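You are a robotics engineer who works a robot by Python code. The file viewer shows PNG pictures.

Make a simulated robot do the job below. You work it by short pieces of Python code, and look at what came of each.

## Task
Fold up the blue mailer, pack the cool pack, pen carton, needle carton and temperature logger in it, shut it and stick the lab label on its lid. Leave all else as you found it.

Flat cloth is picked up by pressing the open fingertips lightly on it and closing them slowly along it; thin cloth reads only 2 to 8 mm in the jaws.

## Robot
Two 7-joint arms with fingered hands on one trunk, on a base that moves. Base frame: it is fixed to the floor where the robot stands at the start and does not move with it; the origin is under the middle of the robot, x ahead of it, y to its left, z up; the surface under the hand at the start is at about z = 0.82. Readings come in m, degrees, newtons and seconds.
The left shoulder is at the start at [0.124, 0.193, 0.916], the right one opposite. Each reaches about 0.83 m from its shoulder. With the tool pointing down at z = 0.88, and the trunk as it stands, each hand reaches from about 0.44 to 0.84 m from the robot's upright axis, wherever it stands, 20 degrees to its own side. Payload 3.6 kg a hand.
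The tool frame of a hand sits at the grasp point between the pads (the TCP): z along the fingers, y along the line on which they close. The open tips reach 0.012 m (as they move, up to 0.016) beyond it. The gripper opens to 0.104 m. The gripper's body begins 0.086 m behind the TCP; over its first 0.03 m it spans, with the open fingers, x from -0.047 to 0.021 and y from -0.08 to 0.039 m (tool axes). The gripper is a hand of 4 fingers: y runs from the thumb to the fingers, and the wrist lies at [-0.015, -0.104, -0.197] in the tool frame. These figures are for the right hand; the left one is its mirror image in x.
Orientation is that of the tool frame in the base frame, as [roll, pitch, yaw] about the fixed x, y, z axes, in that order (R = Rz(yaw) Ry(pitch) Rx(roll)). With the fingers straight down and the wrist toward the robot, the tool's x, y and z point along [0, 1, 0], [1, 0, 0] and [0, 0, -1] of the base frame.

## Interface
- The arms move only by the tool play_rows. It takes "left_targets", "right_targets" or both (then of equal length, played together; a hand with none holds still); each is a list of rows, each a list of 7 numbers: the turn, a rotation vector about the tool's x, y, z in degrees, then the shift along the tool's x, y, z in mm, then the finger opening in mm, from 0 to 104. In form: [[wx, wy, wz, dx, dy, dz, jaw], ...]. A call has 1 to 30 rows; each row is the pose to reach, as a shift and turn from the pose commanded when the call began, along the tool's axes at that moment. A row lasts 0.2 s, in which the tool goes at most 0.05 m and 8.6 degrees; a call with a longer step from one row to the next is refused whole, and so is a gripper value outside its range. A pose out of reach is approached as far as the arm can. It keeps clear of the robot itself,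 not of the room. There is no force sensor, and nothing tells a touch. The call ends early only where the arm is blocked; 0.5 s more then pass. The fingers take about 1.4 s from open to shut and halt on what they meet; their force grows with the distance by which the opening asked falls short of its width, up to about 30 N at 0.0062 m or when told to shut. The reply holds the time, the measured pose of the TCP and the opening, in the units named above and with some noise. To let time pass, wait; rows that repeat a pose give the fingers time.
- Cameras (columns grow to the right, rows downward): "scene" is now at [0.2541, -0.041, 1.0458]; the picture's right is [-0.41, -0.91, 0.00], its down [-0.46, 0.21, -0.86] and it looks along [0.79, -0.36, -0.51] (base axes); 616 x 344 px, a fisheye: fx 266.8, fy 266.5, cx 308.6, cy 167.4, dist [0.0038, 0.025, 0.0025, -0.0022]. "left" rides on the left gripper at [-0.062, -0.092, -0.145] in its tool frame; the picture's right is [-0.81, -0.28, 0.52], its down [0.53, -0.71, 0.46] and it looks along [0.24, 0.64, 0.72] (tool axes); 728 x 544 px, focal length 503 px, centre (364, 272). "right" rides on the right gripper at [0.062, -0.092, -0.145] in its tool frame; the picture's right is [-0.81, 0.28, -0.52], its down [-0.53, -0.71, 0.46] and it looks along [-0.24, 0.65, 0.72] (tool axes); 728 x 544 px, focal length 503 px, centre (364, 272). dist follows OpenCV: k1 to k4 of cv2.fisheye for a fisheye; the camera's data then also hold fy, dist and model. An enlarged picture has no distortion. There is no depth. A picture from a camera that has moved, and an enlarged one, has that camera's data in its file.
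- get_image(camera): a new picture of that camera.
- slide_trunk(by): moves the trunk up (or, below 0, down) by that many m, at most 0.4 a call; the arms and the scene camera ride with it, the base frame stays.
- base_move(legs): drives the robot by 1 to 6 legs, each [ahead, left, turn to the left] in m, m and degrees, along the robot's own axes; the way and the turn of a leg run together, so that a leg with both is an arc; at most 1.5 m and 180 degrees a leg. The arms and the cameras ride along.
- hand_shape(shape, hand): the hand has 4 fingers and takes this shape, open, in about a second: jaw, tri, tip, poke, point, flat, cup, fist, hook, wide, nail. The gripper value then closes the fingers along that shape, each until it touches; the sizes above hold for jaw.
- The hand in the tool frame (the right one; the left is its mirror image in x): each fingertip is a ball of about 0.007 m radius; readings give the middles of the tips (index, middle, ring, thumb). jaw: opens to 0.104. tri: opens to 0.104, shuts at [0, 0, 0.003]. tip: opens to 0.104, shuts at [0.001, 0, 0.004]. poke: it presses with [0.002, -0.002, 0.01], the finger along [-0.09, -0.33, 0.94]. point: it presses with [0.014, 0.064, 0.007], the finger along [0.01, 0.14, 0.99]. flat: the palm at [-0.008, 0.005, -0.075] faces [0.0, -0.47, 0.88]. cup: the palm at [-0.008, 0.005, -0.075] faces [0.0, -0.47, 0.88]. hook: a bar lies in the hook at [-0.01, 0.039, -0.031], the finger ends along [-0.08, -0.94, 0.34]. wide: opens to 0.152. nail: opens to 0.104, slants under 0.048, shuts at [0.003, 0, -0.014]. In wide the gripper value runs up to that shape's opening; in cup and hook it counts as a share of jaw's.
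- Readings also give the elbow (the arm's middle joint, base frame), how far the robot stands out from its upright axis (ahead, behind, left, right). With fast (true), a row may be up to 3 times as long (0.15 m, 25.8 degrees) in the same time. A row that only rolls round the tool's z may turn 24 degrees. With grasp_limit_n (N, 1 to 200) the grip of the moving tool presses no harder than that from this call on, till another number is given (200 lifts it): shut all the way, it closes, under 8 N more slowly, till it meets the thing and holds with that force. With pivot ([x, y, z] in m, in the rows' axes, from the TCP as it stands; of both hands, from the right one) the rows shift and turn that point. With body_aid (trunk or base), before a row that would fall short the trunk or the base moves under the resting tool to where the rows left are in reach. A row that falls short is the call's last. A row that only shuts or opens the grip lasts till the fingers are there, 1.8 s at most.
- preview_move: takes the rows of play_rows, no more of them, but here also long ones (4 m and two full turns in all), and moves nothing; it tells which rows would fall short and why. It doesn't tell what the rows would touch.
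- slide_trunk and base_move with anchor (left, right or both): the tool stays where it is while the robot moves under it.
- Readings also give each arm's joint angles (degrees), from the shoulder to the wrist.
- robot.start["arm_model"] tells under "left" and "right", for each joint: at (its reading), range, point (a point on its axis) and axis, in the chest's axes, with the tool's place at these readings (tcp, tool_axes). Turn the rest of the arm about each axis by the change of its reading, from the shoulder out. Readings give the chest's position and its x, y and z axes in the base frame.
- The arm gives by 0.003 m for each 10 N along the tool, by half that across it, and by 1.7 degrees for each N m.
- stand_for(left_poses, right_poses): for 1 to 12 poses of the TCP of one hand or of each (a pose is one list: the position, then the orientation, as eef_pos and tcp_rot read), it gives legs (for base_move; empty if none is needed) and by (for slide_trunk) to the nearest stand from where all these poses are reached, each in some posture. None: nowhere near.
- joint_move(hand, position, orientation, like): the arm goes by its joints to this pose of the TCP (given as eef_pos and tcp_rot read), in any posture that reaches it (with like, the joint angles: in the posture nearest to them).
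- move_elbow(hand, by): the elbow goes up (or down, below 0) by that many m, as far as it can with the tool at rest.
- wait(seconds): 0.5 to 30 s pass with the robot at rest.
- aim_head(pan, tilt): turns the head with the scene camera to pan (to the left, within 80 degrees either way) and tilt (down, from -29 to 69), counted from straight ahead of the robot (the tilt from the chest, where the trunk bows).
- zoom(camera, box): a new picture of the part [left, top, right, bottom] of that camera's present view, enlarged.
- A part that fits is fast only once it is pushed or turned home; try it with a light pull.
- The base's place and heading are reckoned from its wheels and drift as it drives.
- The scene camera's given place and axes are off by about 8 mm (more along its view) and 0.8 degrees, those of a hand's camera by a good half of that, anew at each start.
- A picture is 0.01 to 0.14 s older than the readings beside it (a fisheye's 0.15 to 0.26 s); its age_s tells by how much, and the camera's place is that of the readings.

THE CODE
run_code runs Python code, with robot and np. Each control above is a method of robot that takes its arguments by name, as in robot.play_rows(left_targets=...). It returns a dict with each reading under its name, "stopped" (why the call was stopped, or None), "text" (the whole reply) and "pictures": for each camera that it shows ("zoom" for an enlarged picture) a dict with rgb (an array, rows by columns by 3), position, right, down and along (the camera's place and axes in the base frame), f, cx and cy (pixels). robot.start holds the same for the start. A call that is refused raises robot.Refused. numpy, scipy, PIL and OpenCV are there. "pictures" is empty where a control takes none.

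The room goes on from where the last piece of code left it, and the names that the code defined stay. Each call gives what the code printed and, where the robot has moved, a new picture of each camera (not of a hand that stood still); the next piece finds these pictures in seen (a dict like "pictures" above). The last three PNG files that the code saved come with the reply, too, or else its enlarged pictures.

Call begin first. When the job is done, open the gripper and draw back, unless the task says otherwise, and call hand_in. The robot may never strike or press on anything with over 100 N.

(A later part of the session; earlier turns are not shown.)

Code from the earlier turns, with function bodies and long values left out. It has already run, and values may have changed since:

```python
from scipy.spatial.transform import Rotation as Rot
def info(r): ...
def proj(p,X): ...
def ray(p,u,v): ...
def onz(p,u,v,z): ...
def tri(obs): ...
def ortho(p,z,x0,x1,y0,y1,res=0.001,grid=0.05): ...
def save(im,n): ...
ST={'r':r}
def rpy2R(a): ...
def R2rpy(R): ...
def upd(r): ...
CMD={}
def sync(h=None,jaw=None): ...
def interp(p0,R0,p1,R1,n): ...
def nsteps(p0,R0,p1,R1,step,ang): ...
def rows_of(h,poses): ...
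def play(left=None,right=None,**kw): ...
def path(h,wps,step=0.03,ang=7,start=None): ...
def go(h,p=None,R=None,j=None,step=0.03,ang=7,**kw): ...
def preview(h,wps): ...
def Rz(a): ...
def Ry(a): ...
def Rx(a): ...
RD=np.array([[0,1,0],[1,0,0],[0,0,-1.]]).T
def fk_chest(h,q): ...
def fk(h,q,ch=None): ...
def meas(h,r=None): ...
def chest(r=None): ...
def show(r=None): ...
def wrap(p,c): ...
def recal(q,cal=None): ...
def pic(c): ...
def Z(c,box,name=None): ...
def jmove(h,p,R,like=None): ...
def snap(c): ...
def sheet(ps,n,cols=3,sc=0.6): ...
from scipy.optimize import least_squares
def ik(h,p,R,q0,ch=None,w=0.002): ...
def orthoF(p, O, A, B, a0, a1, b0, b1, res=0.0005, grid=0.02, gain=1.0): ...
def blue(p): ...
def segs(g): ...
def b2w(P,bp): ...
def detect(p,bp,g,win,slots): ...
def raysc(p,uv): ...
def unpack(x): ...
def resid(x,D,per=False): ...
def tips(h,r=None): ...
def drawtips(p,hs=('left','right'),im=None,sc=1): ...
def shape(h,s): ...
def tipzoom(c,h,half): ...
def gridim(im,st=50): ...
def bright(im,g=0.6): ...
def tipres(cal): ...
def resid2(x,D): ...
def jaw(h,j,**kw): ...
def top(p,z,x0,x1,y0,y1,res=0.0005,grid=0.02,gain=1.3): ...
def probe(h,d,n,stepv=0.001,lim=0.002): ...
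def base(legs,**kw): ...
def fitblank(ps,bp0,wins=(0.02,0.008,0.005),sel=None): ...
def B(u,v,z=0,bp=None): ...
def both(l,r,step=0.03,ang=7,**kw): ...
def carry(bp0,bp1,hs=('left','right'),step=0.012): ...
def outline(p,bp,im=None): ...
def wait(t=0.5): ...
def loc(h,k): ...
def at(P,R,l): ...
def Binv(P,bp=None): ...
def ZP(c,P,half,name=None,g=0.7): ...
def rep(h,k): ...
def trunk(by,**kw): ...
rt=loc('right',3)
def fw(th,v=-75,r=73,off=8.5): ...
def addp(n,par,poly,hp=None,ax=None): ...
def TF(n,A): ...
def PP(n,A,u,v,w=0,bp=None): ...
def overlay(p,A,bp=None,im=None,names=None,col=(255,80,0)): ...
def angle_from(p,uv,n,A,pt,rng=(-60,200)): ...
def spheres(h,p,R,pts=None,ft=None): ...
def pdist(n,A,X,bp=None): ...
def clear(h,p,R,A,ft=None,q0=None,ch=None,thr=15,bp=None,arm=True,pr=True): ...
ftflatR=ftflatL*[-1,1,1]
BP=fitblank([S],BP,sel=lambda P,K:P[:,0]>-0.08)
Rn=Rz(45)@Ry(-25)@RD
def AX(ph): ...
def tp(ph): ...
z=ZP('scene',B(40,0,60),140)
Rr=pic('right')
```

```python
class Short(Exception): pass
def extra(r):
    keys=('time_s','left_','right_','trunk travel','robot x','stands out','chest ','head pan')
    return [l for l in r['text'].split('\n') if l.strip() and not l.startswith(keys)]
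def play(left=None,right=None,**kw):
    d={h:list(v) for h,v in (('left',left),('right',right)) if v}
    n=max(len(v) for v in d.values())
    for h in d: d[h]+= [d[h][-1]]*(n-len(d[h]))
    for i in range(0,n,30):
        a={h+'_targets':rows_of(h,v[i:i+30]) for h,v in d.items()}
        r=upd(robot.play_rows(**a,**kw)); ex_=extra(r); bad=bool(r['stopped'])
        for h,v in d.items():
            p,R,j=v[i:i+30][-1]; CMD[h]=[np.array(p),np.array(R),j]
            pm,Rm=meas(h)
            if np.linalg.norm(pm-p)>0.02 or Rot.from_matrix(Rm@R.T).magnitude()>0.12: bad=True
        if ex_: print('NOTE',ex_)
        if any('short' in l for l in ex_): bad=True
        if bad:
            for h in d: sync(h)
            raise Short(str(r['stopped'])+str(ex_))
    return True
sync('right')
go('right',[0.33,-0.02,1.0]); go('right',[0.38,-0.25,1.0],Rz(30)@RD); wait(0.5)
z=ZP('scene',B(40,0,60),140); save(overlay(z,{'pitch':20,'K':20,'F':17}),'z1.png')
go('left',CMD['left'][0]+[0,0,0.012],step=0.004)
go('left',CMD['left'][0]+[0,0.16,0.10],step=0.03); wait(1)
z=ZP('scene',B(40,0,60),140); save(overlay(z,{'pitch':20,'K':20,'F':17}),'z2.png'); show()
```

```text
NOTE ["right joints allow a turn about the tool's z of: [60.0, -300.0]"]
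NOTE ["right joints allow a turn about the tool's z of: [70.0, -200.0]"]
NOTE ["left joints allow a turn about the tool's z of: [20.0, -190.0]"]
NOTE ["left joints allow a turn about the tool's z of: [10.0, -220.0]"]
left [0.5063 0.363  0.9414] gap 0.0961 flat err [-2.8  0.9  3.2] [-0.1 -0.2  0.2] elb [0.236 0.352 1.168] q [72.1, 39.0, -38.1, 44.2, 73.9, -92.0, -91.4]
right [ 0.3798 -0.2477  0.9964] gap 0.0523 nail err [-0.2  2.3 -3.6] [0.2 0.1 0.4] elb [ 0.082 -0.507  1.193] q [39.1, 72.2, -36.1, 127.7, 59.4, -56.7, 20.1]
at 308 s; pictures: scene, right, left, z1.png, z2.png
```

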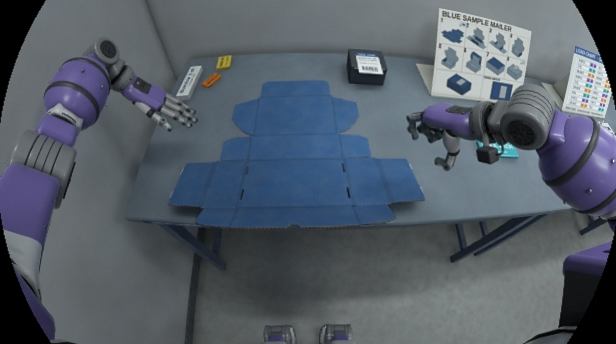

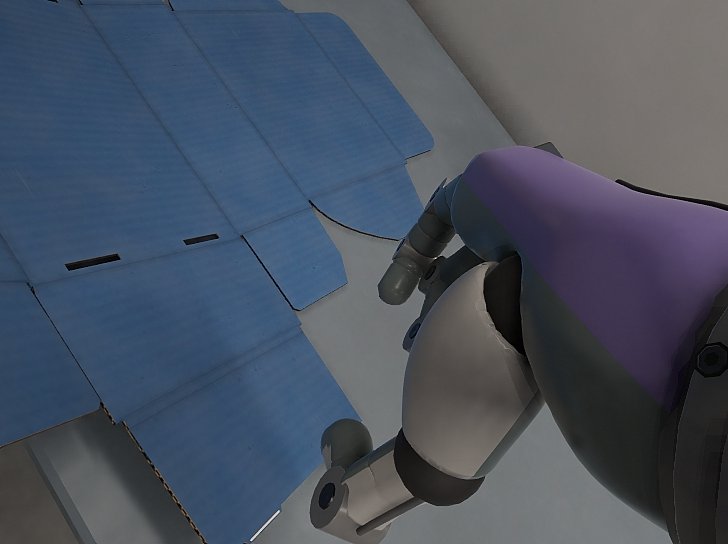

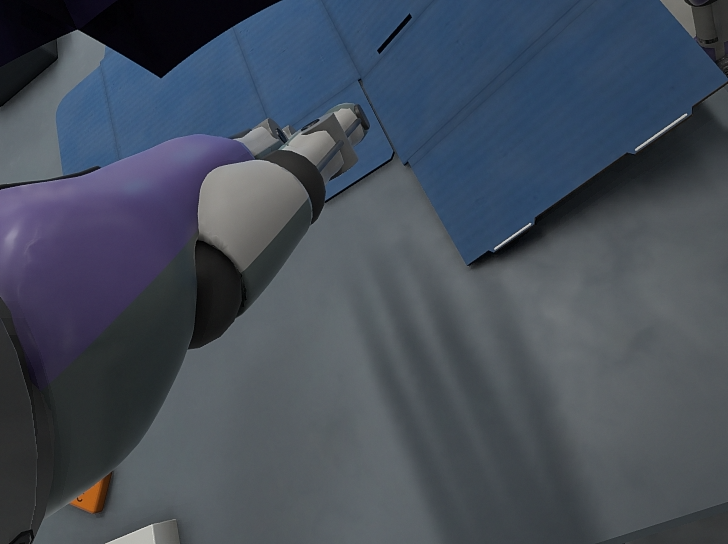

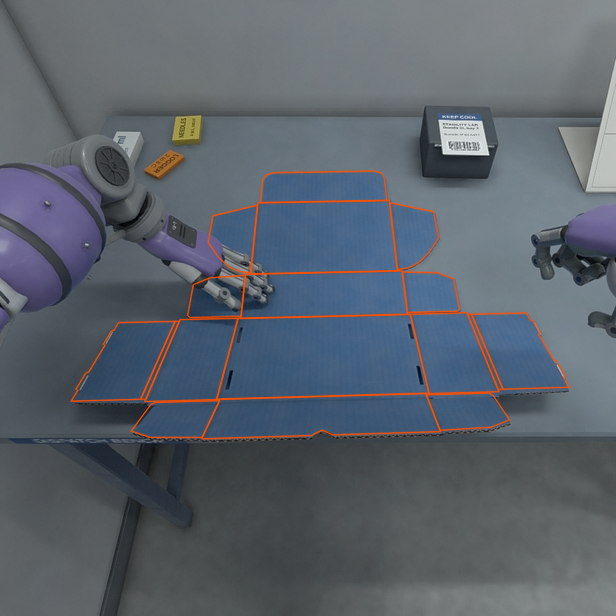

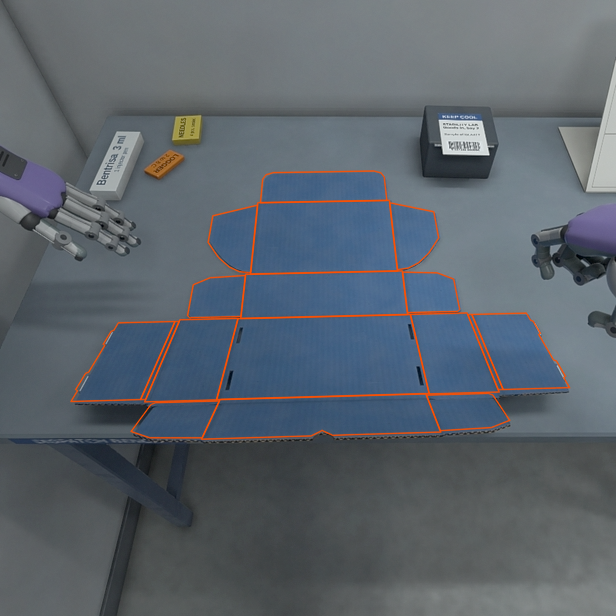

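```python
def extra(r):
    keys=('time_s','left_','right_','trunk travel','robot x','stands out','chest ','head pan','left joints allow','right joints allow')
    return [l for l in r['text'].split('\n') if l.strip() and not l.startswith(keys)]
go('left',[0.48,0.28,1.0],Rz(-55)@RD)
shape('left','jaw'); jaw('left',0,grasp_limit_n=10)
both(([0.50,0.25,1.08],),([0.45,-0.27,1.08],))
base([[-0.14,0,0]]); trunk(-0.08)
upd(robot.aim_head(pan=0,tilt=45)); wait(0.5)
S=pic('scene'); BP=fitblank([S],BP,sel=lambda P,K:P[:,0]>0.085)
RL=Rz(-60)@Ry(0)@RD
A={'pitch':19.5,'K':19.5,'F':17}
P=PP('base',A,-25,50,0); print(Binv(P)); print(ST['r']['left_fingertips'])
go('left',P+[0,0,0.05],RL); sync('left')
play(left=[(PP('base',{'pitch':a},-25,50,0)+[0,0,0.015],RL,0) for a in np.arange(22,-0.1,-2)]); rep('left',0)
wait(0.5); z=ZP('scene',B(80,0,60),140); save(overlay(z,{'K':20,'F':17}),'z1.png')
```

```text
robot [-0.1599 -0.0229  0.    ] 0.8999999999999995 None [0.575, 0.26, 0.492, 0.541]
None [-0.1133 -0.0235  1.203 ] [-0.426, 0.11]
fit [398.77   7.76   1.37] 25 0.11
[-18.8913  50.      37.0504]
[[-0.0071, 0.0042, 0.0041], [0.0115, 0.0021, 0.0033], [0.0282, 0.0046, -0.0005], [0.0011, -0.0032, 0.0028]]
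tip [-27.2  42.4  13.5] err [ 2.  -0.5  1.1] [-0.0071  0.0042  0.0041]
at 327 s; pictures: scene, right, left, z1.png
```

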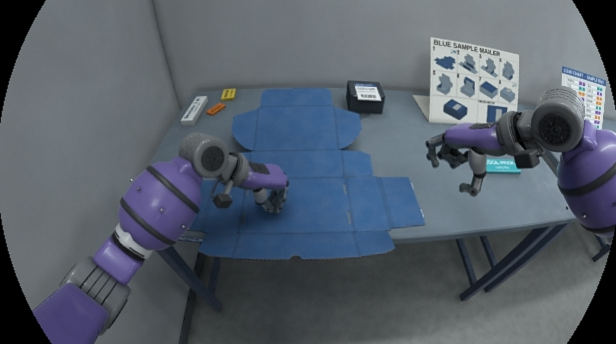

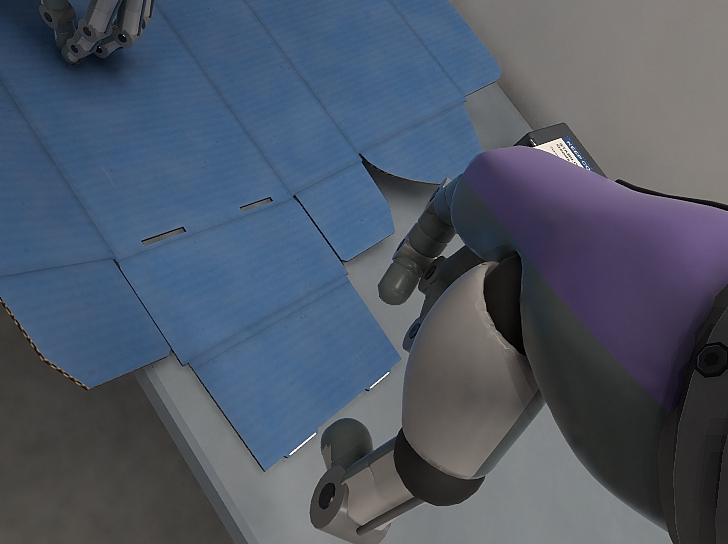

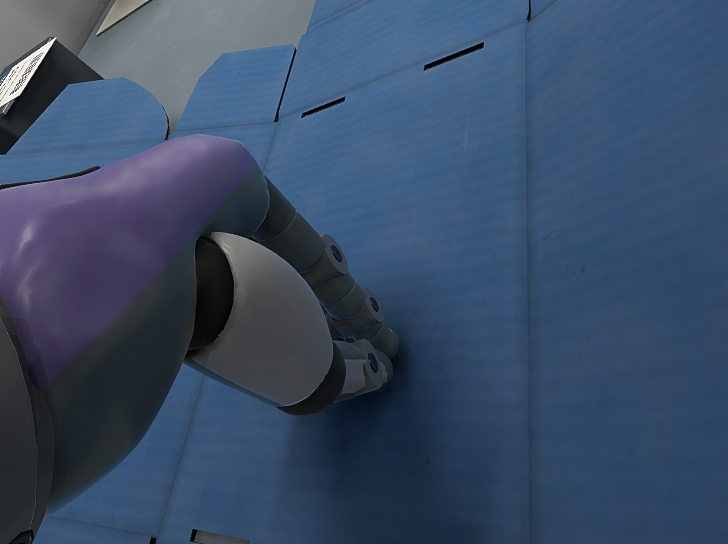

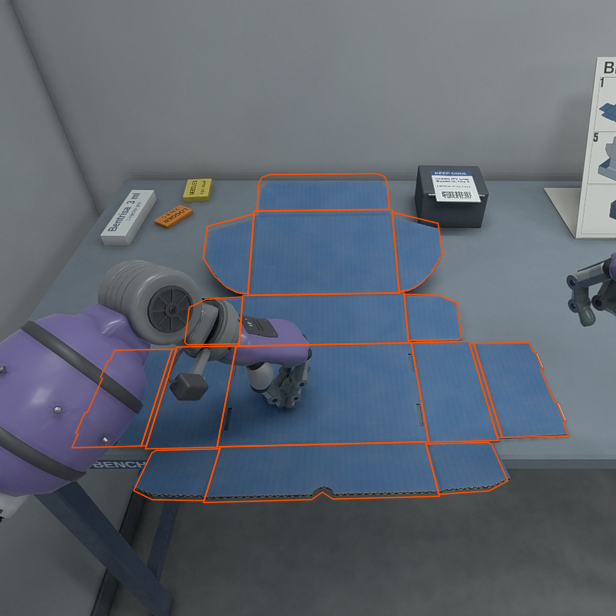

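```python
go('left',CMD['left'][0]-[0,0,0.004],step=0.002); rep('left',0)
wait(0.5); S=pic('scene'); BP=fitblank([S],BP,sel=lambda P,K:abs(P[:,0])<0.08)
Rn=Rz(25)@Ry(-20)@RD
def fwp(th,v=-50,r=152): return at(PP('F',{'F':th},-r,v,-8.5),Rn,rt)
go('right',at(B(-170,-120,130),Rn,rt),Rn)
go('right',at(B(-190,-62,70),Rn,rt),Rn)
go('right',at(B(-185,-62,8),Rn,rt),Rn,step=0.02); sync('right')
go('right',fwp(14),step=0.01)
play(right=[(fwp(t),Rn,52) for t in np.arange(18,95.1,3.5)]); rep('right',3); rep('left',0); wait(0.5)
z=ZP('scene',B(-20,0,40),110); save(overlay(z,{'K':19,'F':95}),'z1.png')
play(right=[(fwp(t),Rn,52) for t in np.arange(90,24,-5)]); wait(1)
z=ZP('scene',B(-20,0,40),110); save(overlay(z,{'K':19,'F':50}),'z2.png')
```

```text
tip [-26.9  43.1  12.1] err [ 2.1 -1.   4. ] [-0.0063  0.0033  0.0044]
fit [399.95   7.67   1.28] 17 0.14
NOTE ['right hand out of reach, approached as far as the arm can: row 6 (row 6: joint 4 at its end (1 is at the shoulder); short by 0.017 m and 2.0 degrees)']
Traceback (most recent call last):
  File "code56", line 6, in <module>
    go('right',at(B(-170,-120,130),Rn,rt),Rn)
    ~~^^^^^^^^^^^^^^^^^^^^^^^^^^^^^^^^^^^^^^^
  File "code8", line 54, in go
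    return play(**{h:path(h,[(p,R,j)],step,ang)},**kw)
  File "code54", line 21, in play
    raise Short(str(r['stopped'])+str(ex_))
Short: None['right hand out of reach, approached as far as the arm can: row 6 (row 6: joint 4 at its end (1 is at the shoulder); short by 0.017 m and 2.0 degrees)']
at 330 s; pictures: scene, right
```

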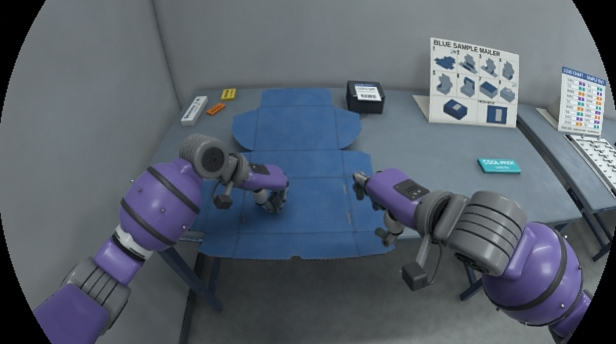

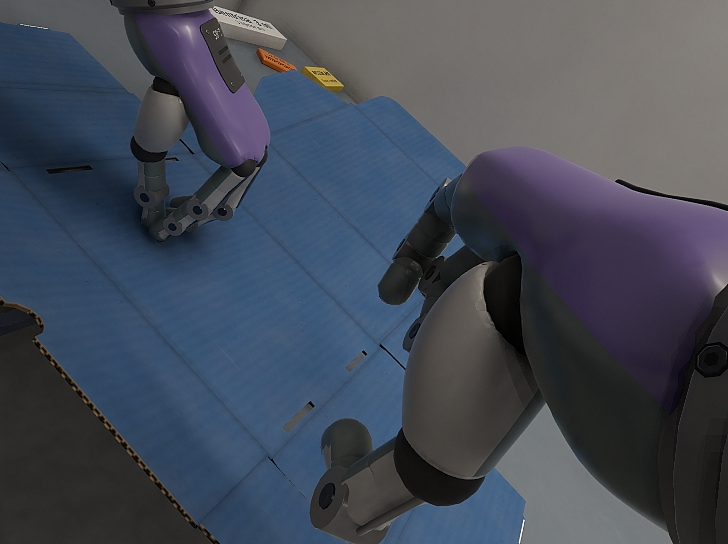

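```python
keep=[np.array(CMD['left'][0]),CMD['left'][1],0]
base([[-0.08,0,0]],anchor='left'); show(); print(keep[0]); 
wait(0.5); S=pic('scene'); BP=fitblank([S],BP,sel=lambda P,K:abs(P[:,0])<0.08); rep('left',0)
print(preview('right',[(at(B(-190,-62,70),Rn,rt),Rn),(at(B(-185,-62,8),Rn,rt),Rn),(fwp(14),Rn),(fwp(60),Rn),(fwp(95),Rn)]))
```

```text
robot [-0.2373 -0.0256  0.    ] 1.0 None [0.671, 0.26, 0.347, 0.486]
left [0.3726 0.0567 0.8358] gap 0.0001 jaw err [0. 0. 0.] [0. 0. 0.] elb [0.063 0.252 1.013] q [74.5, 17.9, -38.3, 64.2, 62.4, -68.8, -40.2]
right [ 0.1902 -0.1219  0.9526] gap 0.0523 nail err [0. 0. 0.] [0. 0. 0.] elb [-0.078 -0.435  0.992] q [44.3, 47.3, -32.8, 143.9, 24.0, -72.8, 37.4]
[0.3726 0.0572 0.831 ]
fit [398.68   7.4    1.3 ] 7 0.12
tip [-28.9  44.2  13.1] err [ 0.2 -0.2  0.1] [-0.0063  0.0028  0.0043]
every row is in reach
right fingertips at the last pose, as now bent (base frame): [[0.367, -0.073, 0.913], [0.324, -0.095, 0.934], [0.324, -0.112, 0.941], [0.306, -0.091, 0.891]]
at 333 s; pictures: scene, right
```

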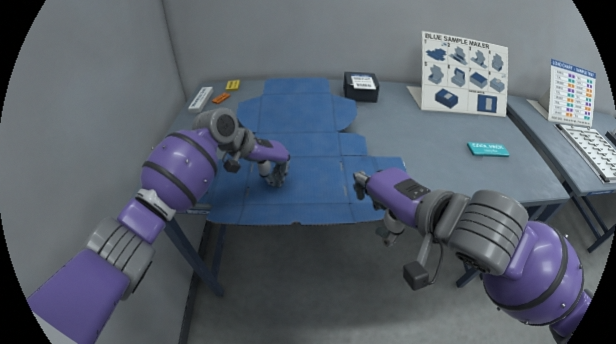

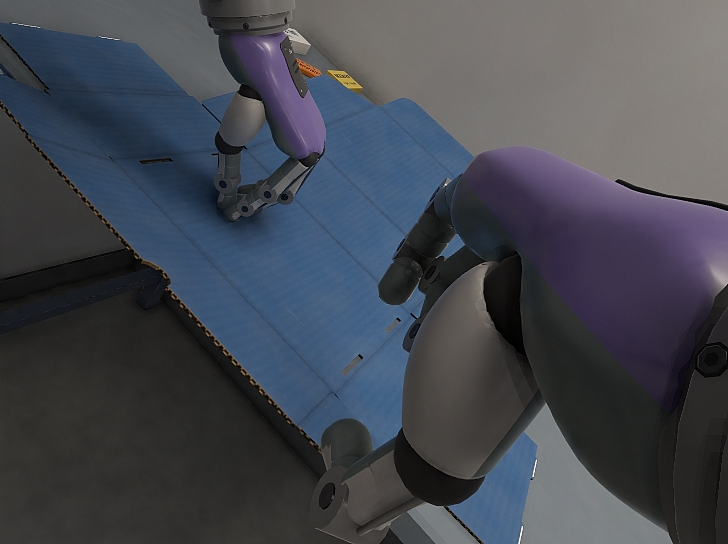

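```python
go('left',CMD['left'][0]-[0,0,0.003],step=0.002); rep('left',0)
go('right',at(B(-195,-62,70),Rn,rt),Rn)
go('right',at(B(-185,-62,8),Rn,rt),Rn,step=0.02); sync('right')
go('right',fwp(14),step=0.01)
play(right=[(fwp(t),Rn,52) for t in np.arange(18,95.1,3.5)]); rep('right',3); rep('left',0); wait(0.5)
z=ZP('scene',B(-20,0,40),110); save(overlay(z,{'K':19,'F':95}),'z1.png')
play(right=[(fwp(t),Rn,52) for t in np.arange(90,29,-5)]); wait(1)
z=ZP('scene',B(-20,0,40),110); save(overlay(z,{'K':19,'F':50}),'z2.png')
```

```text
tip [-27.2  43.2  11.2] err [ 2.  -1.2  1.2] [-0.0063  0.0028  0.0043]
tip [-85.1 -46.9  72.1] err [-0.3  1.6  0.6] [ 0.0025 -0.0342 -0.0112]
tip [-26.4  44.1  12.5] err [ 2.8 -0.3  2.5] [-0.0063  0.0028  0.0043]
at 347 s; pictures: scene, right, z1.png, z2.png
```

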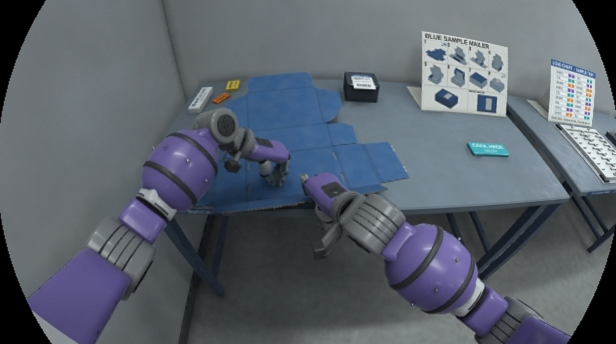

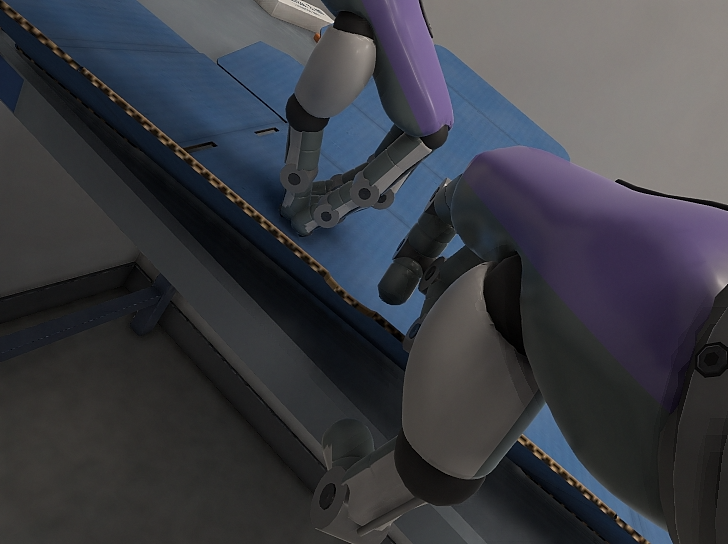

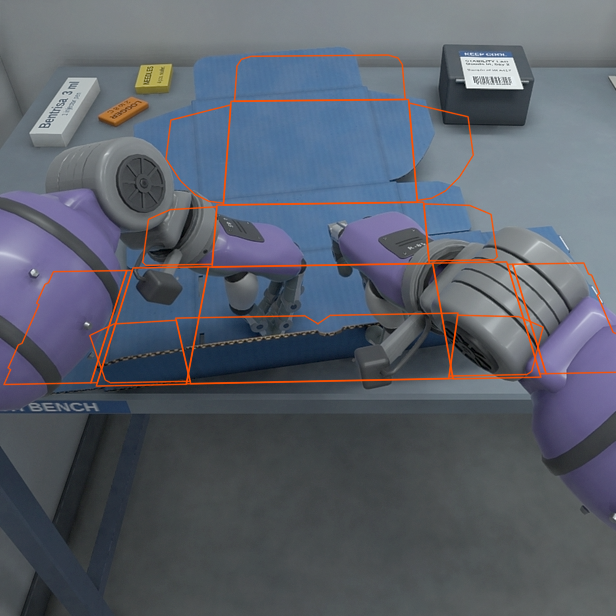

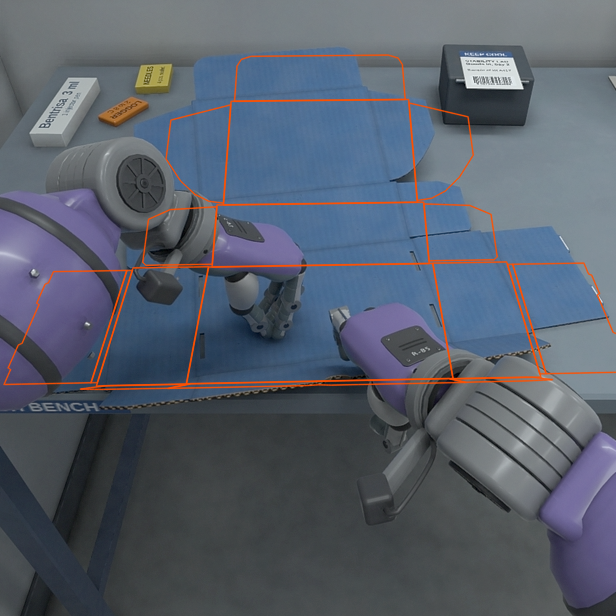

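```python
go('right',CMD['right'][0]+[-0.03,-0.02,0.0],step=0.015); go('right',CMD['right'][0]+[0.0,-0.03,0.09]); go('right',[0.30,-0.33,1.0],Rz(45)@RD); wait(0.5)
def rotabout(bp,P,a):
    c=np.r_[P[:2],0]; q=c+Rz(a)@(np.r_[bp[:2],0]-c); return np.array([q[0],q[1],bp[2],bp[3]+a])
b1=rotabout(BP,CMD['left'][0],8)
S=pic('scene'); Rr=pic('right'); BP=fitblank([S,Rr],b1,sel=lambda P,K:abs(P[:,0])<0.08)
z=ZP('scene',B(-20,-30,40),100); save(gridim(overlay(z,{'K':19,'F':45})),'z1.png'); save(gridim(overlay(Rr,{'K':19,'F':45})),'z2.png')
```

```text
Traceback (most recent call last):
  File "code59", line 6, in <module>
    S=pic('scene'); Rr=pic('right'); BP=fitblank([S,Rr],b1,sel=lambda P,K:abs(P[:,0])<0.08)
                                        ~~~~~~~~^^^^^^^^^^^^^^^^^^^^^^^^^^^^^^^^^^^^^^^^^^^
  File "code24", line 17, in fitblank
    s=least_squares(f,b,loss='soft_l1'); b=s.x
  File "code24", line 16, in f
    def f(b): return ((((XS-[b[0]/1000,b[1]/1000,0])@Rz(b[2]))[:,:2]-P[II])*N[II]).sum(1)*1000
                         ~~^~~~~~~~~~~~~~~~~~~~~~~~
ValueError: operands could not be broadcast together with shapes (0,) (3,)
at 352 s; pictures: scene, right
```

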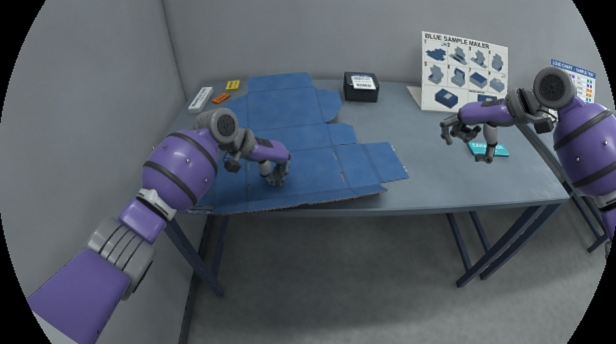

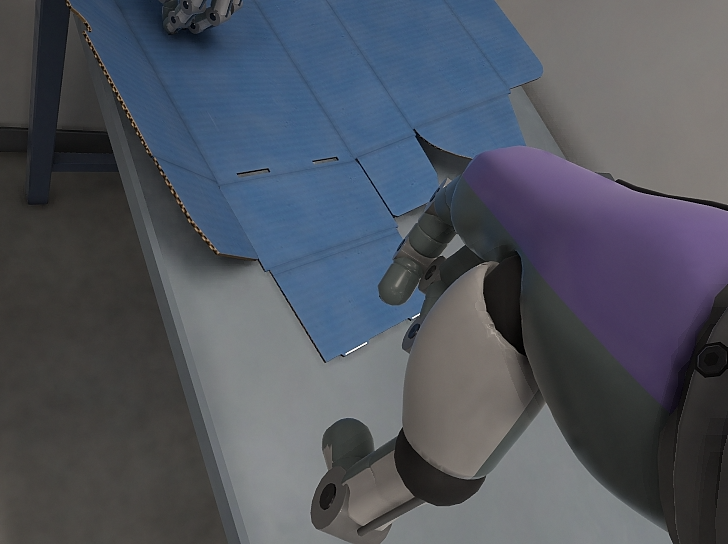

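```python
def solve(obs,free,A0,bp0,pr=True,w=0.002):
    def un(x):
        A=dict(A0); bp=np.array(bp0,float)
        for n,v in zip(free,x):
            if n=='x': bp[0]+=v/1000
            elif n=='y': bp[1]+=v/1000
            elif n=='a': bp[3]+=v
            else: A[n]=A.get(n,0)+v
        return A,bp
    def f(x):
        A,bp=un(x); o=[]
        for p,n,pt,uv in obs:
            X=PP(n,A,*pt,bp=bp); d=ray(p,*uv); e=X-p['position']; o+=list((e-d*(e@d))*1000)
        return np.r_[o,x*w]
    s=least_squares(f,np.zeros(len(free)),loss='soft_l1',f_scale=2); A,bp=un(s.x)
    if pr: print({k:round(float(v),1) for k,v in A.items()},bp,'res',np.linalg.norm(s.fun[:3*len(obs)].reshape(-1,3),axis=1).round(1))
    return A,bp
obs=[(Rr,'IR',(-78,-297,1.5),(326,361)),(Rr,'SR',(-82,-210,1.5),(265,270)),(Rr,'base',(-43.5,-119.5,1.5),(253,173)),(Rr,'base',(43.5,-119.5,1.5),(325,160)),
     (Rr,'eFR',(-146,-200,0),(218,253)),(Rr,'eKR',(146,-200,1.5),(445,182)),(S,'IR',(-78,-297,1.5),(408,179)),(S,'IR',(78,-297,1.5),(389,142)),(S,'eFR',(-146,-200,0),(388,189)),(Rr,'WR',(167,-114.5,0),(415,130))]
A,BP=solve(obs,['x','y','a','F','K'],{'F':45,'K':19},b1)
z=ZP('scene',B(-20,-30,40),100); save(gridim(overlay(z,A)),'z1.png'); save(gridim(overlay(Rr,A)),'z2.png')
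```

```text
{'F': 36.8, 'K': 23.8} [0.4265 0.0121 0.8213 9.4398] res [ 3.9  0.3  0.9  1.1  1.  14.8  6.9  3.3  0.1  4. ]
at 352 s; pictures: z1.png, z2.png
```

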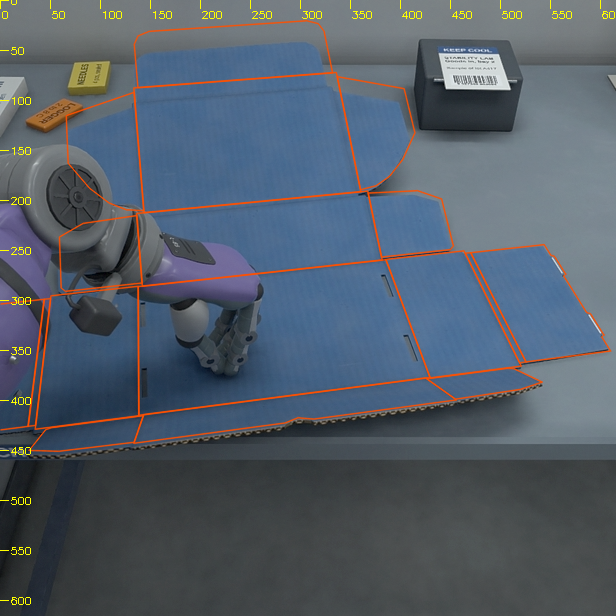

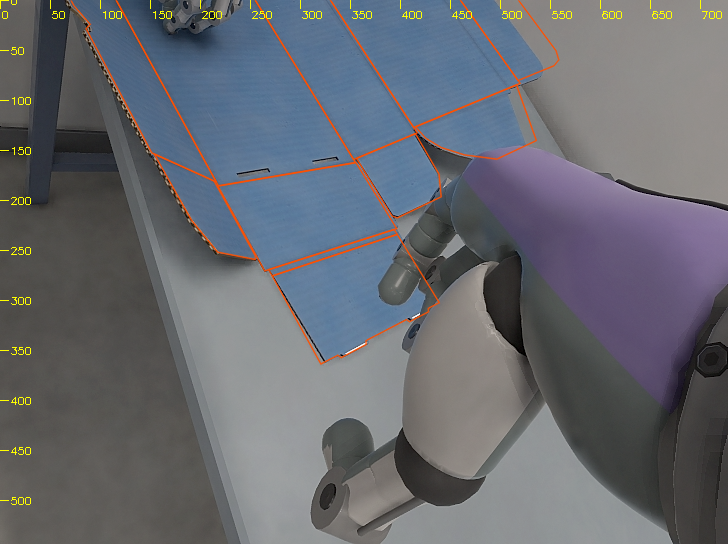

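```python
def RT(y,z):
    z=np.array(z,float); z/=np.linalg.norm(z); y=np.array(y,float); y-=z*(y@z); y/=np.linalg.norm(y); return np.array([np.cross(y,z),y,z]).T
def RB(): return Rz(BP[3])
ftjaw={'right':np.array([[0.006,0.058,0.0025],[-0.0106,0.0585,0.004],[-0.028,0.0595,0],[0,-0.0595,0.002]])}; ftjaw['left']=ftjaw['right']*[-1,1,1]
def backpose(h,K,rho,lidb,yaw,r=228,v=108):
    s=1 if h=='left' else -1
    R=RB()@Rz(s*yaw)@RT([np.sin(np.radians(rho)),0,-np.cos(np.radians(rho))],[0,-s,0])
    A={'K':K,'lid':lidb,'F':37}
    return at(PP('lid',A,r,s*v,-8.5),R,ftjaw[h][0]),R,A
c,C=chest()
for dx in (0.14,0.2):
  ch=(c+[dx,0,0],C); q=[70,40,-40,70,0,-40,-120]
  for K,rho,lb in ((24,30,-5),(50,45,12),(75,62,12),(100,75,12),(125,88,12)):
    p,R,A=backpose('left',K,rho,lb,10)
    q,e,a,pts=ik('left',p,R,q,ch); print(dx,K,end=' '); clear('left',p,R,A,ftjaw['left'],q0=q,ch=ch,thr=6)
```

```text
0.14 24 ('q', [94, 40, -88, 55, -34, 33, -114], 'e 0 0.0', 'elb', [0.2, 0.35, 1.1]) {'f0/lid': -3, 'f1/lid': 0, 'f2/lid': 5, 'f0/WL': -8, 'f1/WL': -8, 'f2/WL': -9}
0.14 50 ('q', [100, 56, -97, 88, -41, 10, -112], 'e 0 0.0', 'elb', [0.15, 0.41, 1.14]) {'f0/lid': -4, 'f1/lid': -9, 'f2/lid': -8, 'f0/WL': -9, 'f1/WL': -9, 'f2/WL': -6}
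0.14 75 ('q', [95, 65, -97, 107, -51, -9, -121], 'e 0 0.0', 'elb', [0.1, 0.44, 1.14]) {'f0/lid': -4, 'f1/lid': -7, 'f2/lid': -4, 'f0/WL': -9, 'f1/WL': -7, 'f2/WL': -1}
0.14 100 ('q', [87, 70, -99, 118, -66, -26, -124], 'e 0 0.0', 'elb', [0.07, 0.45, 1.12]) {'f0/lid': -4, 'f1/lid': -8, 'f2/lid': 3, 'f0/WL': -9, 'f1/WL': -4, 'f2/WL': 4}
0.14 125 ('q', [77, 68, -104, 118, -84, -44, -127], 'e 0 0.0', 'elb', [0.06, 0.45, 1.1]) {'f0/lid': -3, 'f1/lid': -5, 'f0/WL': -9, 'f1/WL': -2}
0.2 24 ('q', [94, 52, -94, 77, -35, 23, -110], 'e 0 0.0', 'elb', [0.22, 0.4, 1.11]) {'f0/lid': -3, 'f1/lid': 0, 'f2/lid': 5, 'f0/WL': -8, 'f1/WL': -8, 'f2/WL': -9}
0.2 50 ('q', [106, 65, -108, 103, -40, 2, -113], 'e 0 0.0', 'elb', [0.17, 0.44, 1.16]) {'f0/lid': -4, 'f1/lid': -9, 'f2/lid': -8, 'f0/WL': -9, 'f1/WL': -9, 'f2/WL': -6}
0.2 75 ('q', [101, 72, -109, 119, -52, -17, -121], 'e 0 0.0', 'elb', [0.13, 0.46, 1.15]) {'f0/lid': -4, 'f1/lid': -7, 'f2/lid': -4, 'f0/WL': -9, 'f1/WL': -7, 'f2/WL': -1}
0.2 100 ('q', [93, 76, -113, 128, -69, -34, -126], 'e 0 0.0', 'elb', [0.11, 0.47, 1.14]) {'f0/lid': -4, 'f1/lid': -8, 'f2/lid': 3, 'f0/WL': -9, 'f1/WL': -4, 'f2/WL': 4}
0.2 125 ('q', [81, 72, -118, 126, -87, -53, -131], 'e 0 0.0', 'elb', [0.11, 0.46, 1.11]) {'f0/lid': -3, 'f1/lid': -5, 'f0/WL': -9, 'f1/WL': -2}
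at 352 s; pictures: none, as the robot has not moved
```

```python
go('left',CMD['left'][0]+[0,0,0.01],step=0.004); go('left',CMD['left'][0]+[-0.02,0.05,0.12]); 
ch=(c+[0.17,-0.09,0],C); q=[90,40,-88,55,-34,33,-114]
RRf=Rz(60)@Ry(-12)@RD
for K,rho,lb in ((24,28,-5),(50,45,10),(75,65,10),(100,80,10),(125,92,10)):
    p,R,A=backpose('left',K,rho,lb,-5); A['WL']=0 if K==24 else 12
    q,e,a,pts=ik('left',p,R,q,ch); print(K,end=' '); clear('left',p,R,A,ftjaw['left'],q0=q,ch=ch,thr=6)
    Rr_=RB()@Rz(45)@Ry(-10)@RD
    clear('right',at(B(-25,75,9),Rr_,ftflatR[1]),Rr_,A,ftflatR,ch=ch,thr=25)
    a_=spheres('left',p,R,pts,ftjaw['left']); b_=spheres('right',at(B(-25,75,9),Rr_,ftflatR[1]),Rr_,None,ftflatR)
    print('  hands',min((round((np.linalg.norm(s[1]-t[1])-s[2]-t[2])*1000),s[0],t[0]) for s in a_ for t in b_))
```

```text
24 ('q', [95, 30, -83, 11, -30, 76, -138], 'e 7 2.4', 'elb', [0.26, 0.21, 1.1]) {'f0/lid': -2, 'f1/lid': 0, 'palm/WL': 4, 'f0/WL': -10, 'f1/WL': -10, 'f2/WL': -7}
('q', [42, 12, -53, 110, 18, -61, 5], 'e 0 0.0', 'elb', [0.1, -0.35, 0.9]) {'f0/base': -1, 'f1/base': -1, 'f2/base': 1, 'th/base': 24, 'wrist/F': 21, 'palm/F': 13, 'f0/F': 18, 'th/F': -11, 'f0/table': 2, 'f1/table': 2, 'f2/table': 4, 'th/table': 20}
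  hands (203, 'f2', 'f2')
50 ('q', [89, 59, -78, 65, -28, 50, -141], 'e 0 0.0', 'elb', [0.16, 0.33, 1.12]) {'f0/lid': -2, 'f1/lid': -5, 'f2/lid': -7, 'palm/WL': -6, 'f0/WL': -4, 'f1/WL': -8, 'f2/WL': -8}
('q', [42, 12, -53, 110, 18, -61, 5], 'e 0 0.0', 'elb', [0.1, -0.35, 0.9]) {'f0/base': -1, 'f1/base': -1, 'f2/base': 1, 'th/base': 24, 'wrist/F': 21, 'palm/F': 13, 'f0/F': 18, 'th/F': -11, 'f0/table': 2, 'f1/table': 2, 'f2/table': 4, 'th/table': 20}
  hands (181, 'f2', 'f2')
75 ('q', [69, 71, -64, 88, -13, 35, -171], 'e 0 0.0', 'elb', [0.08, 0.37, 1.11]) {'f0/lid': -2, 'f1/lid': -6, 'f2/lid': -7, 'palm/WL': -6, 'f0/WL': -3, 'f1/WL': -8, 'f2/WL': -10}
('q', [42, 12, -53, 110, 18, -61, 5], 'e 0 0.0', 'elb', [0.1, -0.35, 0.9]) {'f0/base': -1, 'f1/base': -1, 'f2/base': 1, 'th/base': 24, 'wrist/F': 21, 'palm/F': 13, 'f0/F': 18, 'th/F': -11, 'f0/table': 2, 'f1/table': 2, 'f2/table': 4, 'th/table': 20}
  hands (155, 'f2', 'f2')
100 ('q', [19, 55, -3, 99, -41, 41, -171], 'e 0 0.0', 'elb', [-0.0, 0.33, 1.01]) {'f0/lid': -2, 'f1/lid': -8, 'f2/lid': -2, 'palm/WL': -5, 'f0/WL': -2, 'f1/WL': -10, 'f2/WL': -8}
('q', [42, 12, -53, 110, 18, -61, 5], 'e 0 0.0', 'elb', [0.1, -0.35, 0.9]) {'f0/base': -1, 'f1/base': -1, 'f2/base': 1, 'th/base': 24, 'wrist/F': 21, 'palm/F': 13, 'f0/F': 18, 'th/F': -11, 'f0/table': 2, 'f1/table': 2, 'f2/table': 4, 'th/table': 20}
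  hands (118, 'f2', 'f1')
125 ('q', [20, 11, 33, 100, -78, 79, -171], 'e 0 0.0', 'elb', [-0.02, 0.15, 0.89]) {'f0/lid': -1, 'f1/lid': -6, 'f2/lid': 5, 'palm/WL': -5, 'f0/WL': -2, 'f1/WL': -10, 'f2/WL': -1}
('q', [42, 12, -53, 110, 18, -61, 5], 'e 0 0.0', 'elb', [0.1, -0.35, 0.9]) {'f0/base': -1, 'f1/base': -1, 'f2/base': 1, 'th/base': 24, 'wrist/F': 21, 'palm/F': 13, 'f0/F': 18, 'th/F': -11, 'f0/table': 2, 'f1/table': 2, 'f2/table': 4, 'th/table': 20}
  hands (74, 'f2', 'f1')
at 354 s; pictures: scene, left
```

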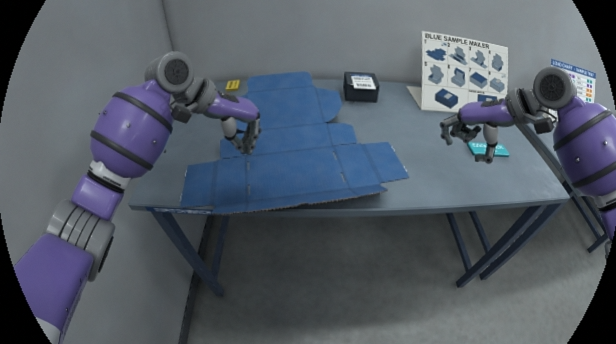

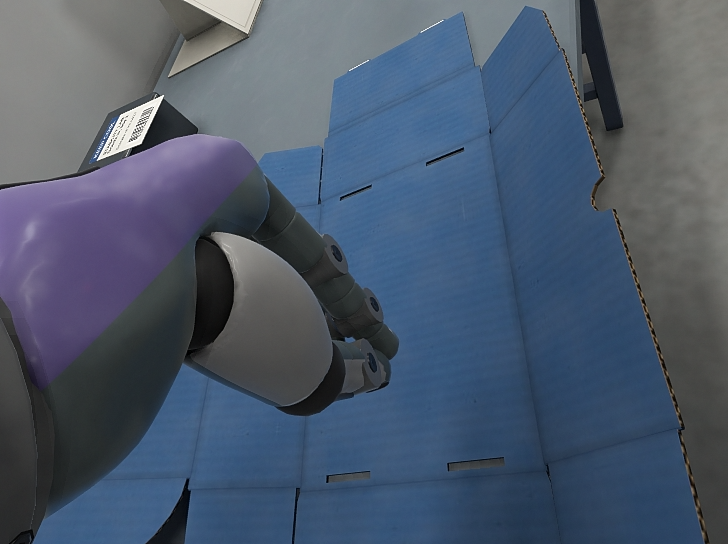

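```python
def ftj(h,o):
    f=np.array([[0.006,o/2000+0.007,0.0035],[-0.0106,o/2000+0.007,0.004],[-0.028,o/2000+0.008,0],[0,-o/2000-0.0075,0.0028]]); return f*[1 if h=='right' else -1,1,1]
def backpose(h,K,rho,lidb,sl,tau,r=226,v=112,o=70):
    s=1 if h=='left' else -1
    R=RB()@RT([np.sin(np.radians(rho)),0,-np.cos(np.radians(rho))],[0,-s,0])@Rx(sl)@Ry(tau*s)
    A={'K':K,'lid':lidb,'F':37}
    return at(PP('lid',A,r,s*v,-8.5),R,ftj(h,o)[0]),R,A
ch=(c+[0.17,-0.08,0],C)
for sl,tau in ((0,0),(-10,0),(0,20),(0,-20),(-10,20)):
  q=[94,40,-88,55,-34,33,-114]; print('sl,tau',sl,tau)
  for K,rho,lb in ((24,30,-5),(50,48,10),(75,68,10),(100,85,10),(125,100,10)):
    p,R,A=backpose('left',K,rho,lb,sl,tau); A['WL']=0 if K==24 else 8
    q,e,a,pts=ik('left',p,R,q,ch); b=clear('left',p,R,A,ftj('left',70),q0=q,ch=ch,thr=3,pr=False); print(K,q.round(0),round(e*1000),pts[3].round(2),Binv(pts[5]).round(0),b)
A={'K':125,'lid':10,'F':37,'WL':8}
for yaw,t in ((15,-10),(25,-5),(75,-10),(80,0)):
    Rr_=RB()@Rz(yaw)@Ry(t)@RD
    print(yaw,t,end=' '); clear('right',at(B(-22,75,9),Rr_,ftflatR[1]),Rr_,A,ftflatR,ch=ch,thr=20)
```

```text
sl,tau 0 0
24 [  92.   29.  -82.   12.  -28.   71. -139.] 1 [0.25 0.22 1.08] [124. 312. 165.] {'f0/lid': 0, 'palm/WL': 1, 'f0/WL': -7, 'f1/WL': -3}
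50 [  85.   59.  -76.   70.  -27.   40. -143.] 0 [0.15 0.34 1.11] [ 50. 313. 196.] {'f0/lid': 0, 'f1/lid': -3, 'f2/lid': -6, 'palm/WL': -1, 'f0/WL': 0, 'f1/WL': -3, 'f2/WL': -6}
75 [  58.   67.  -51.   90.  -18.   28. -171.] 0 [0.08 0.37 1.08] [-27. 313. 178.] {'f0/lid': 0, 'f1/lid': -5, 'f2/lid': -7, 'palm/WL': -2, 'f0/WL': 0, 'f1/WL': -4, 'f2/WL': -8}
100 [  20.   45.    1.   99.  -50.   39. -171.] 0 [-0.01  0.31  0.97] [-94. 313. 136.] {'f0/lid': 0, 'f1/lid': -7, 'f2/lid': -3, 'palm/WL': -2, 'f0/WL': 0, 'f1/WL': -7, 'f2/WL': -8}
125 [  26.   -1.   41.  103.  -90.   85. -171.] 12 [0.02 0.1  0.88] [-149.  312.   97.] {'f0/lid': 0, 'f1/lid': -7, 'f2/lid': 2, 'palm/WL': -3, 'f0/WL': 0, 'f1/WL': -9, 'f2/WL': -9}
sl,tau -10 0
24 [  96.   44.  -90.   46.  -36.   47. -122.] 0 [0.22 0.29 1.11] [111. 284. 192.] {'f0/lid': 0, 'f0/WL': -8, 'f1/WL': -10, 'f2/WL': 0}
50 [  93.   64.  -87.   83.  -40.   24. -126.] 0 [0.14 0.36 1.13] [ 26. 284. 218.] {'f0/lid': 0, 'f1/lid': -3, 'f2/lid': -6, 'palm/WL': -2, 'f0/WL': -10, 'f1/WL': -10, 'f2/WL': -7}
75 [  52.   70.  -46.  101.  -33.   10. -156.] 0 [0.06 0.38 1.09] [-57. 284. 190.] {'f0/lid': 0, 'f1/lid': -5, 'f2/lid': -7, 'palm/WL': -3, 'f0/WL': -9, 'f1/WL': -10, 'f2/WL': -8}
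100 [  13.   49.   -2.  108.  -50.   20. -171.] 0 [-0.03  0.32  0.99] [-126.  284.  139.] {'f0/lid': 0, 'f1/lid': -7, 'f2/lid': -3, 'palm/WL': -4, 'f0/WL': -8, 'f1/WL': -10, 'f2/WL': -10}
125 [  19.   -4.   37.  110.  -90.   72. -171.] 11 [-0.02  0.09  0.88] [-179.  285.   94.] {'f0/lid': 0, 'f1/lid': -8, 'f2/lid': 2, 'palm/WL': -5, 'f0/WL': -8, 'f1/WL': -9, 'f2/WL': -7}
sl,tau 0 20
24 [  98.   28.  -88.   11.  -38.   76. -142.] 21 [0.27 0.21 1.11] [144. 296. 211.] {'f0/lid': 0, 'palm/WL': -4, 'f0/WL': -9, 'f1/WL': -9, 'f2/WL': 0}
50 [  99.   53.  -85.   58.  -40.   56. -141.] 0 [0.19 0.32 1.13] [ 97. 308. 248.] {'f0/lid': 0, 'f1/lid': -3, 'palm/WL': -3, 'f0/WL': 0, 'f1/WL': -3, 'f2/WL': -4}
75 [  90.   71.  -81.   90.  -38.   31. -155.] 0 [0.1  0.38 1.14] [ -1. 308. 242.] {'f0/lid': 0, 'f1/lid': -4, 'palm/WL': -1, 'f0/WL': 0, 'f1/WL': -4, 'f2/WL': -6}
100 [  29.   73.  -22.  107.  -44.   21. -171.] 0 [0.02 0.38 1.09] [-88. 308. 205.] {'f0/lid': 0, 'f1/lid': -5, 'palm/WL': 1, 'f0/WL': 0, 'f1/WL': -6, 'f2/WL': -7}
125 [  13.   20.   25.  114.  -90.   60. -171.] 3 [-0.05  0.21  0.91] [-157.  305.  150.] {'f0/lid': 0, 'f1/lid': -6, 'f0/WL': 0, 'f1/WL': -8, 'f2/WL': -7}
sl,tau 0 -20
24 [  80.   48.  -73.   53.  -21.   38. -129.] 0 [0.18 0.3  1.06] [ 68. 294. 130.] {'f0/lid': 0, 'f1/lid': 3, 'palm/eKL': -9, 'f2/eKL': 2, 'f0/WL': -1, 'f1/WL': 2}
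50 [  62.   58.  -54.   79.  -16.   26. -149.] 0 [0.11 0.34 1.06] [  5. 294. 146.] {'f0/lid': 0, 'f1/lid': -4, 'f2/lid': -6, 'f0/WL': -3, 'f1/WL': -6, 'f2/WL': -5}
75 [  34.   51.  -21.   88.  -20.   30. -171.] 0 [0.05 0.33 1.  ] [-52. 293. 115.] {'f0/lid': 0, 'f1/lid': -6, 'f2/lid': -8, 'f0/WL': -4, 'f1/WL': -9, 'f2/WL': -7}
100 [  22.   23.   12.   90.  -52.   54. -171.] 0 [0.   0.21 0.91] [-100.  293.   69.] {'f0/lid': 0, 'f1/lid': -8, 'f2/lid': -5, 'f0/WL': -7, 'f1/WL': -10, 'f2/WL': -9}
125 [  40.  -13.   60.   89.  -90.  103. -171.] 14 [0.08 0.05 0.9 ] [-141.  297.   27.] {'f0/lid': 0, 'f1/lid': -8, 'f2/lid': 1, 'wrist/IL': -7, 'f0/WL': -9, 'f1/WL': -7, 'f2/WL': -4, 'wrist/table': -10}
sl,tau -10 20
24 [ 101.   26.  -94.   11.  -41.   73. -136.] 8 [0.27 0.2  1.12] [155. 275. 230.] {'f0/lid': 0, 'f1/lid': 2, 'f0/WL': -9, 'f1/WL': -8, 'f2/WL': -7}
50 [ 106.   58.  -95.   73.  -51.   43. -124.] 0 [0.18 0.34 1.16] [ 73. 280. 270.] {'f0/lid': 0, 'f1/lid': -3, 'palm/WL': -11, 'f0/WL': -8, 'f1/WL': -9, 'f2/WL': -6}
75 [ 103.   74.  -97.  101.  -62.   17. -125.] 0 [0.1  0.38 1.17] [-30. 280. 254.] {'f0/lid': 0, 'f1/lid': -4, 'palm/WL': -11, 'f0/WL': -5, 'f1/WL': -8, 'f2/WL': -8}
100 [  95.   84. -102.  117.  -83.   -8. -122.] 0 [0.04 0.4  1.17] [-119.  279.  208.] {'f0/lid': 0, 'f1/lid': -6, 'palm/WL': -10, 'f0/WL': 0, 'f1/WL': -7, 'f2/WL': -8}
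125 [  84.   83. -109.  119.  -93.  -36. -132.] 0 [0.04 0.4  1.15] [-188.  280.  136.] {'f0/lid': 0, 'f1/lid': -6, 'palm/WL': -5, 'f0/WL': 0, 'f1/WL': -8, 'f2/WL': -9}
15 -10 ('q', [39, 2, -66, 108, -19, -76, 44], 'e 0 0.0', 'elb', [0.08, -0.28, 0.89]) {'f0/base': -1, 'f1/base': -1, 'f2/base': 1, 'th/base': 18, 'palm/F': 5, 'f0/F': 17, 'f1/F': 19, 'th/F': -16, 'th/eFL': 11, 'f0/table': 2, 'f1/table': 2, 'f2/table': 4}
25 -5 ('q', [42, 6, -61, 111, -4, -77, 32], 'e 0 0.0', 'elb', [0.1, -0.3, 0.9]) {'f0/base': 0, 'f1/base': -1, 'f2/base': 2, 'palm/F': 17, 'th/F': -7, 'th/eFL': 19, 'f0/table': 3, 'f1/table': 2, 'f2/table': 5}
75 -10 ('q', [60, 19, -55, 91, 66, -58, -38], 'e 0 0.0', 'elb', [0.18, -0.37, 0.95]) {'f0/base': -1, 'f1/base': -1, 'f2/base': 1, 'th/base': 18, 'th/F': 9, 'wrist/lid': -5, 'fore/lid': 2, 'wrist/T': 8, 'fore/T': 11, 'wrist/WR': -24, 'fore/WR': -21, 'f0/table': 2, 'f1/table': 2, 'f2/table': 4}
80 0 ('q', [69, 16, -59, 88, 65, -68, -36], 'e 0 0.0', 'elb', [0.22, -0.36, 0.98]) {'f0/base': 1, 'f1/base': -1, 'f2/base': 3, 'th/F': 19, 'wrist/lid': -40, 'cam/lid': 20, 'palm/lid': -8, 'fore/lid': -19, 'wrist/T': -16, 'cam/T': 20, 'fore/T': -13, 'wrist/WR': -38, 'palm/WR': 19, 'fore/WR': -28, 'f0/table': 4, 'f1/table': 2, 'f2/table': 6}
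at 354 s; pictures: none, as the robot has not moved
```

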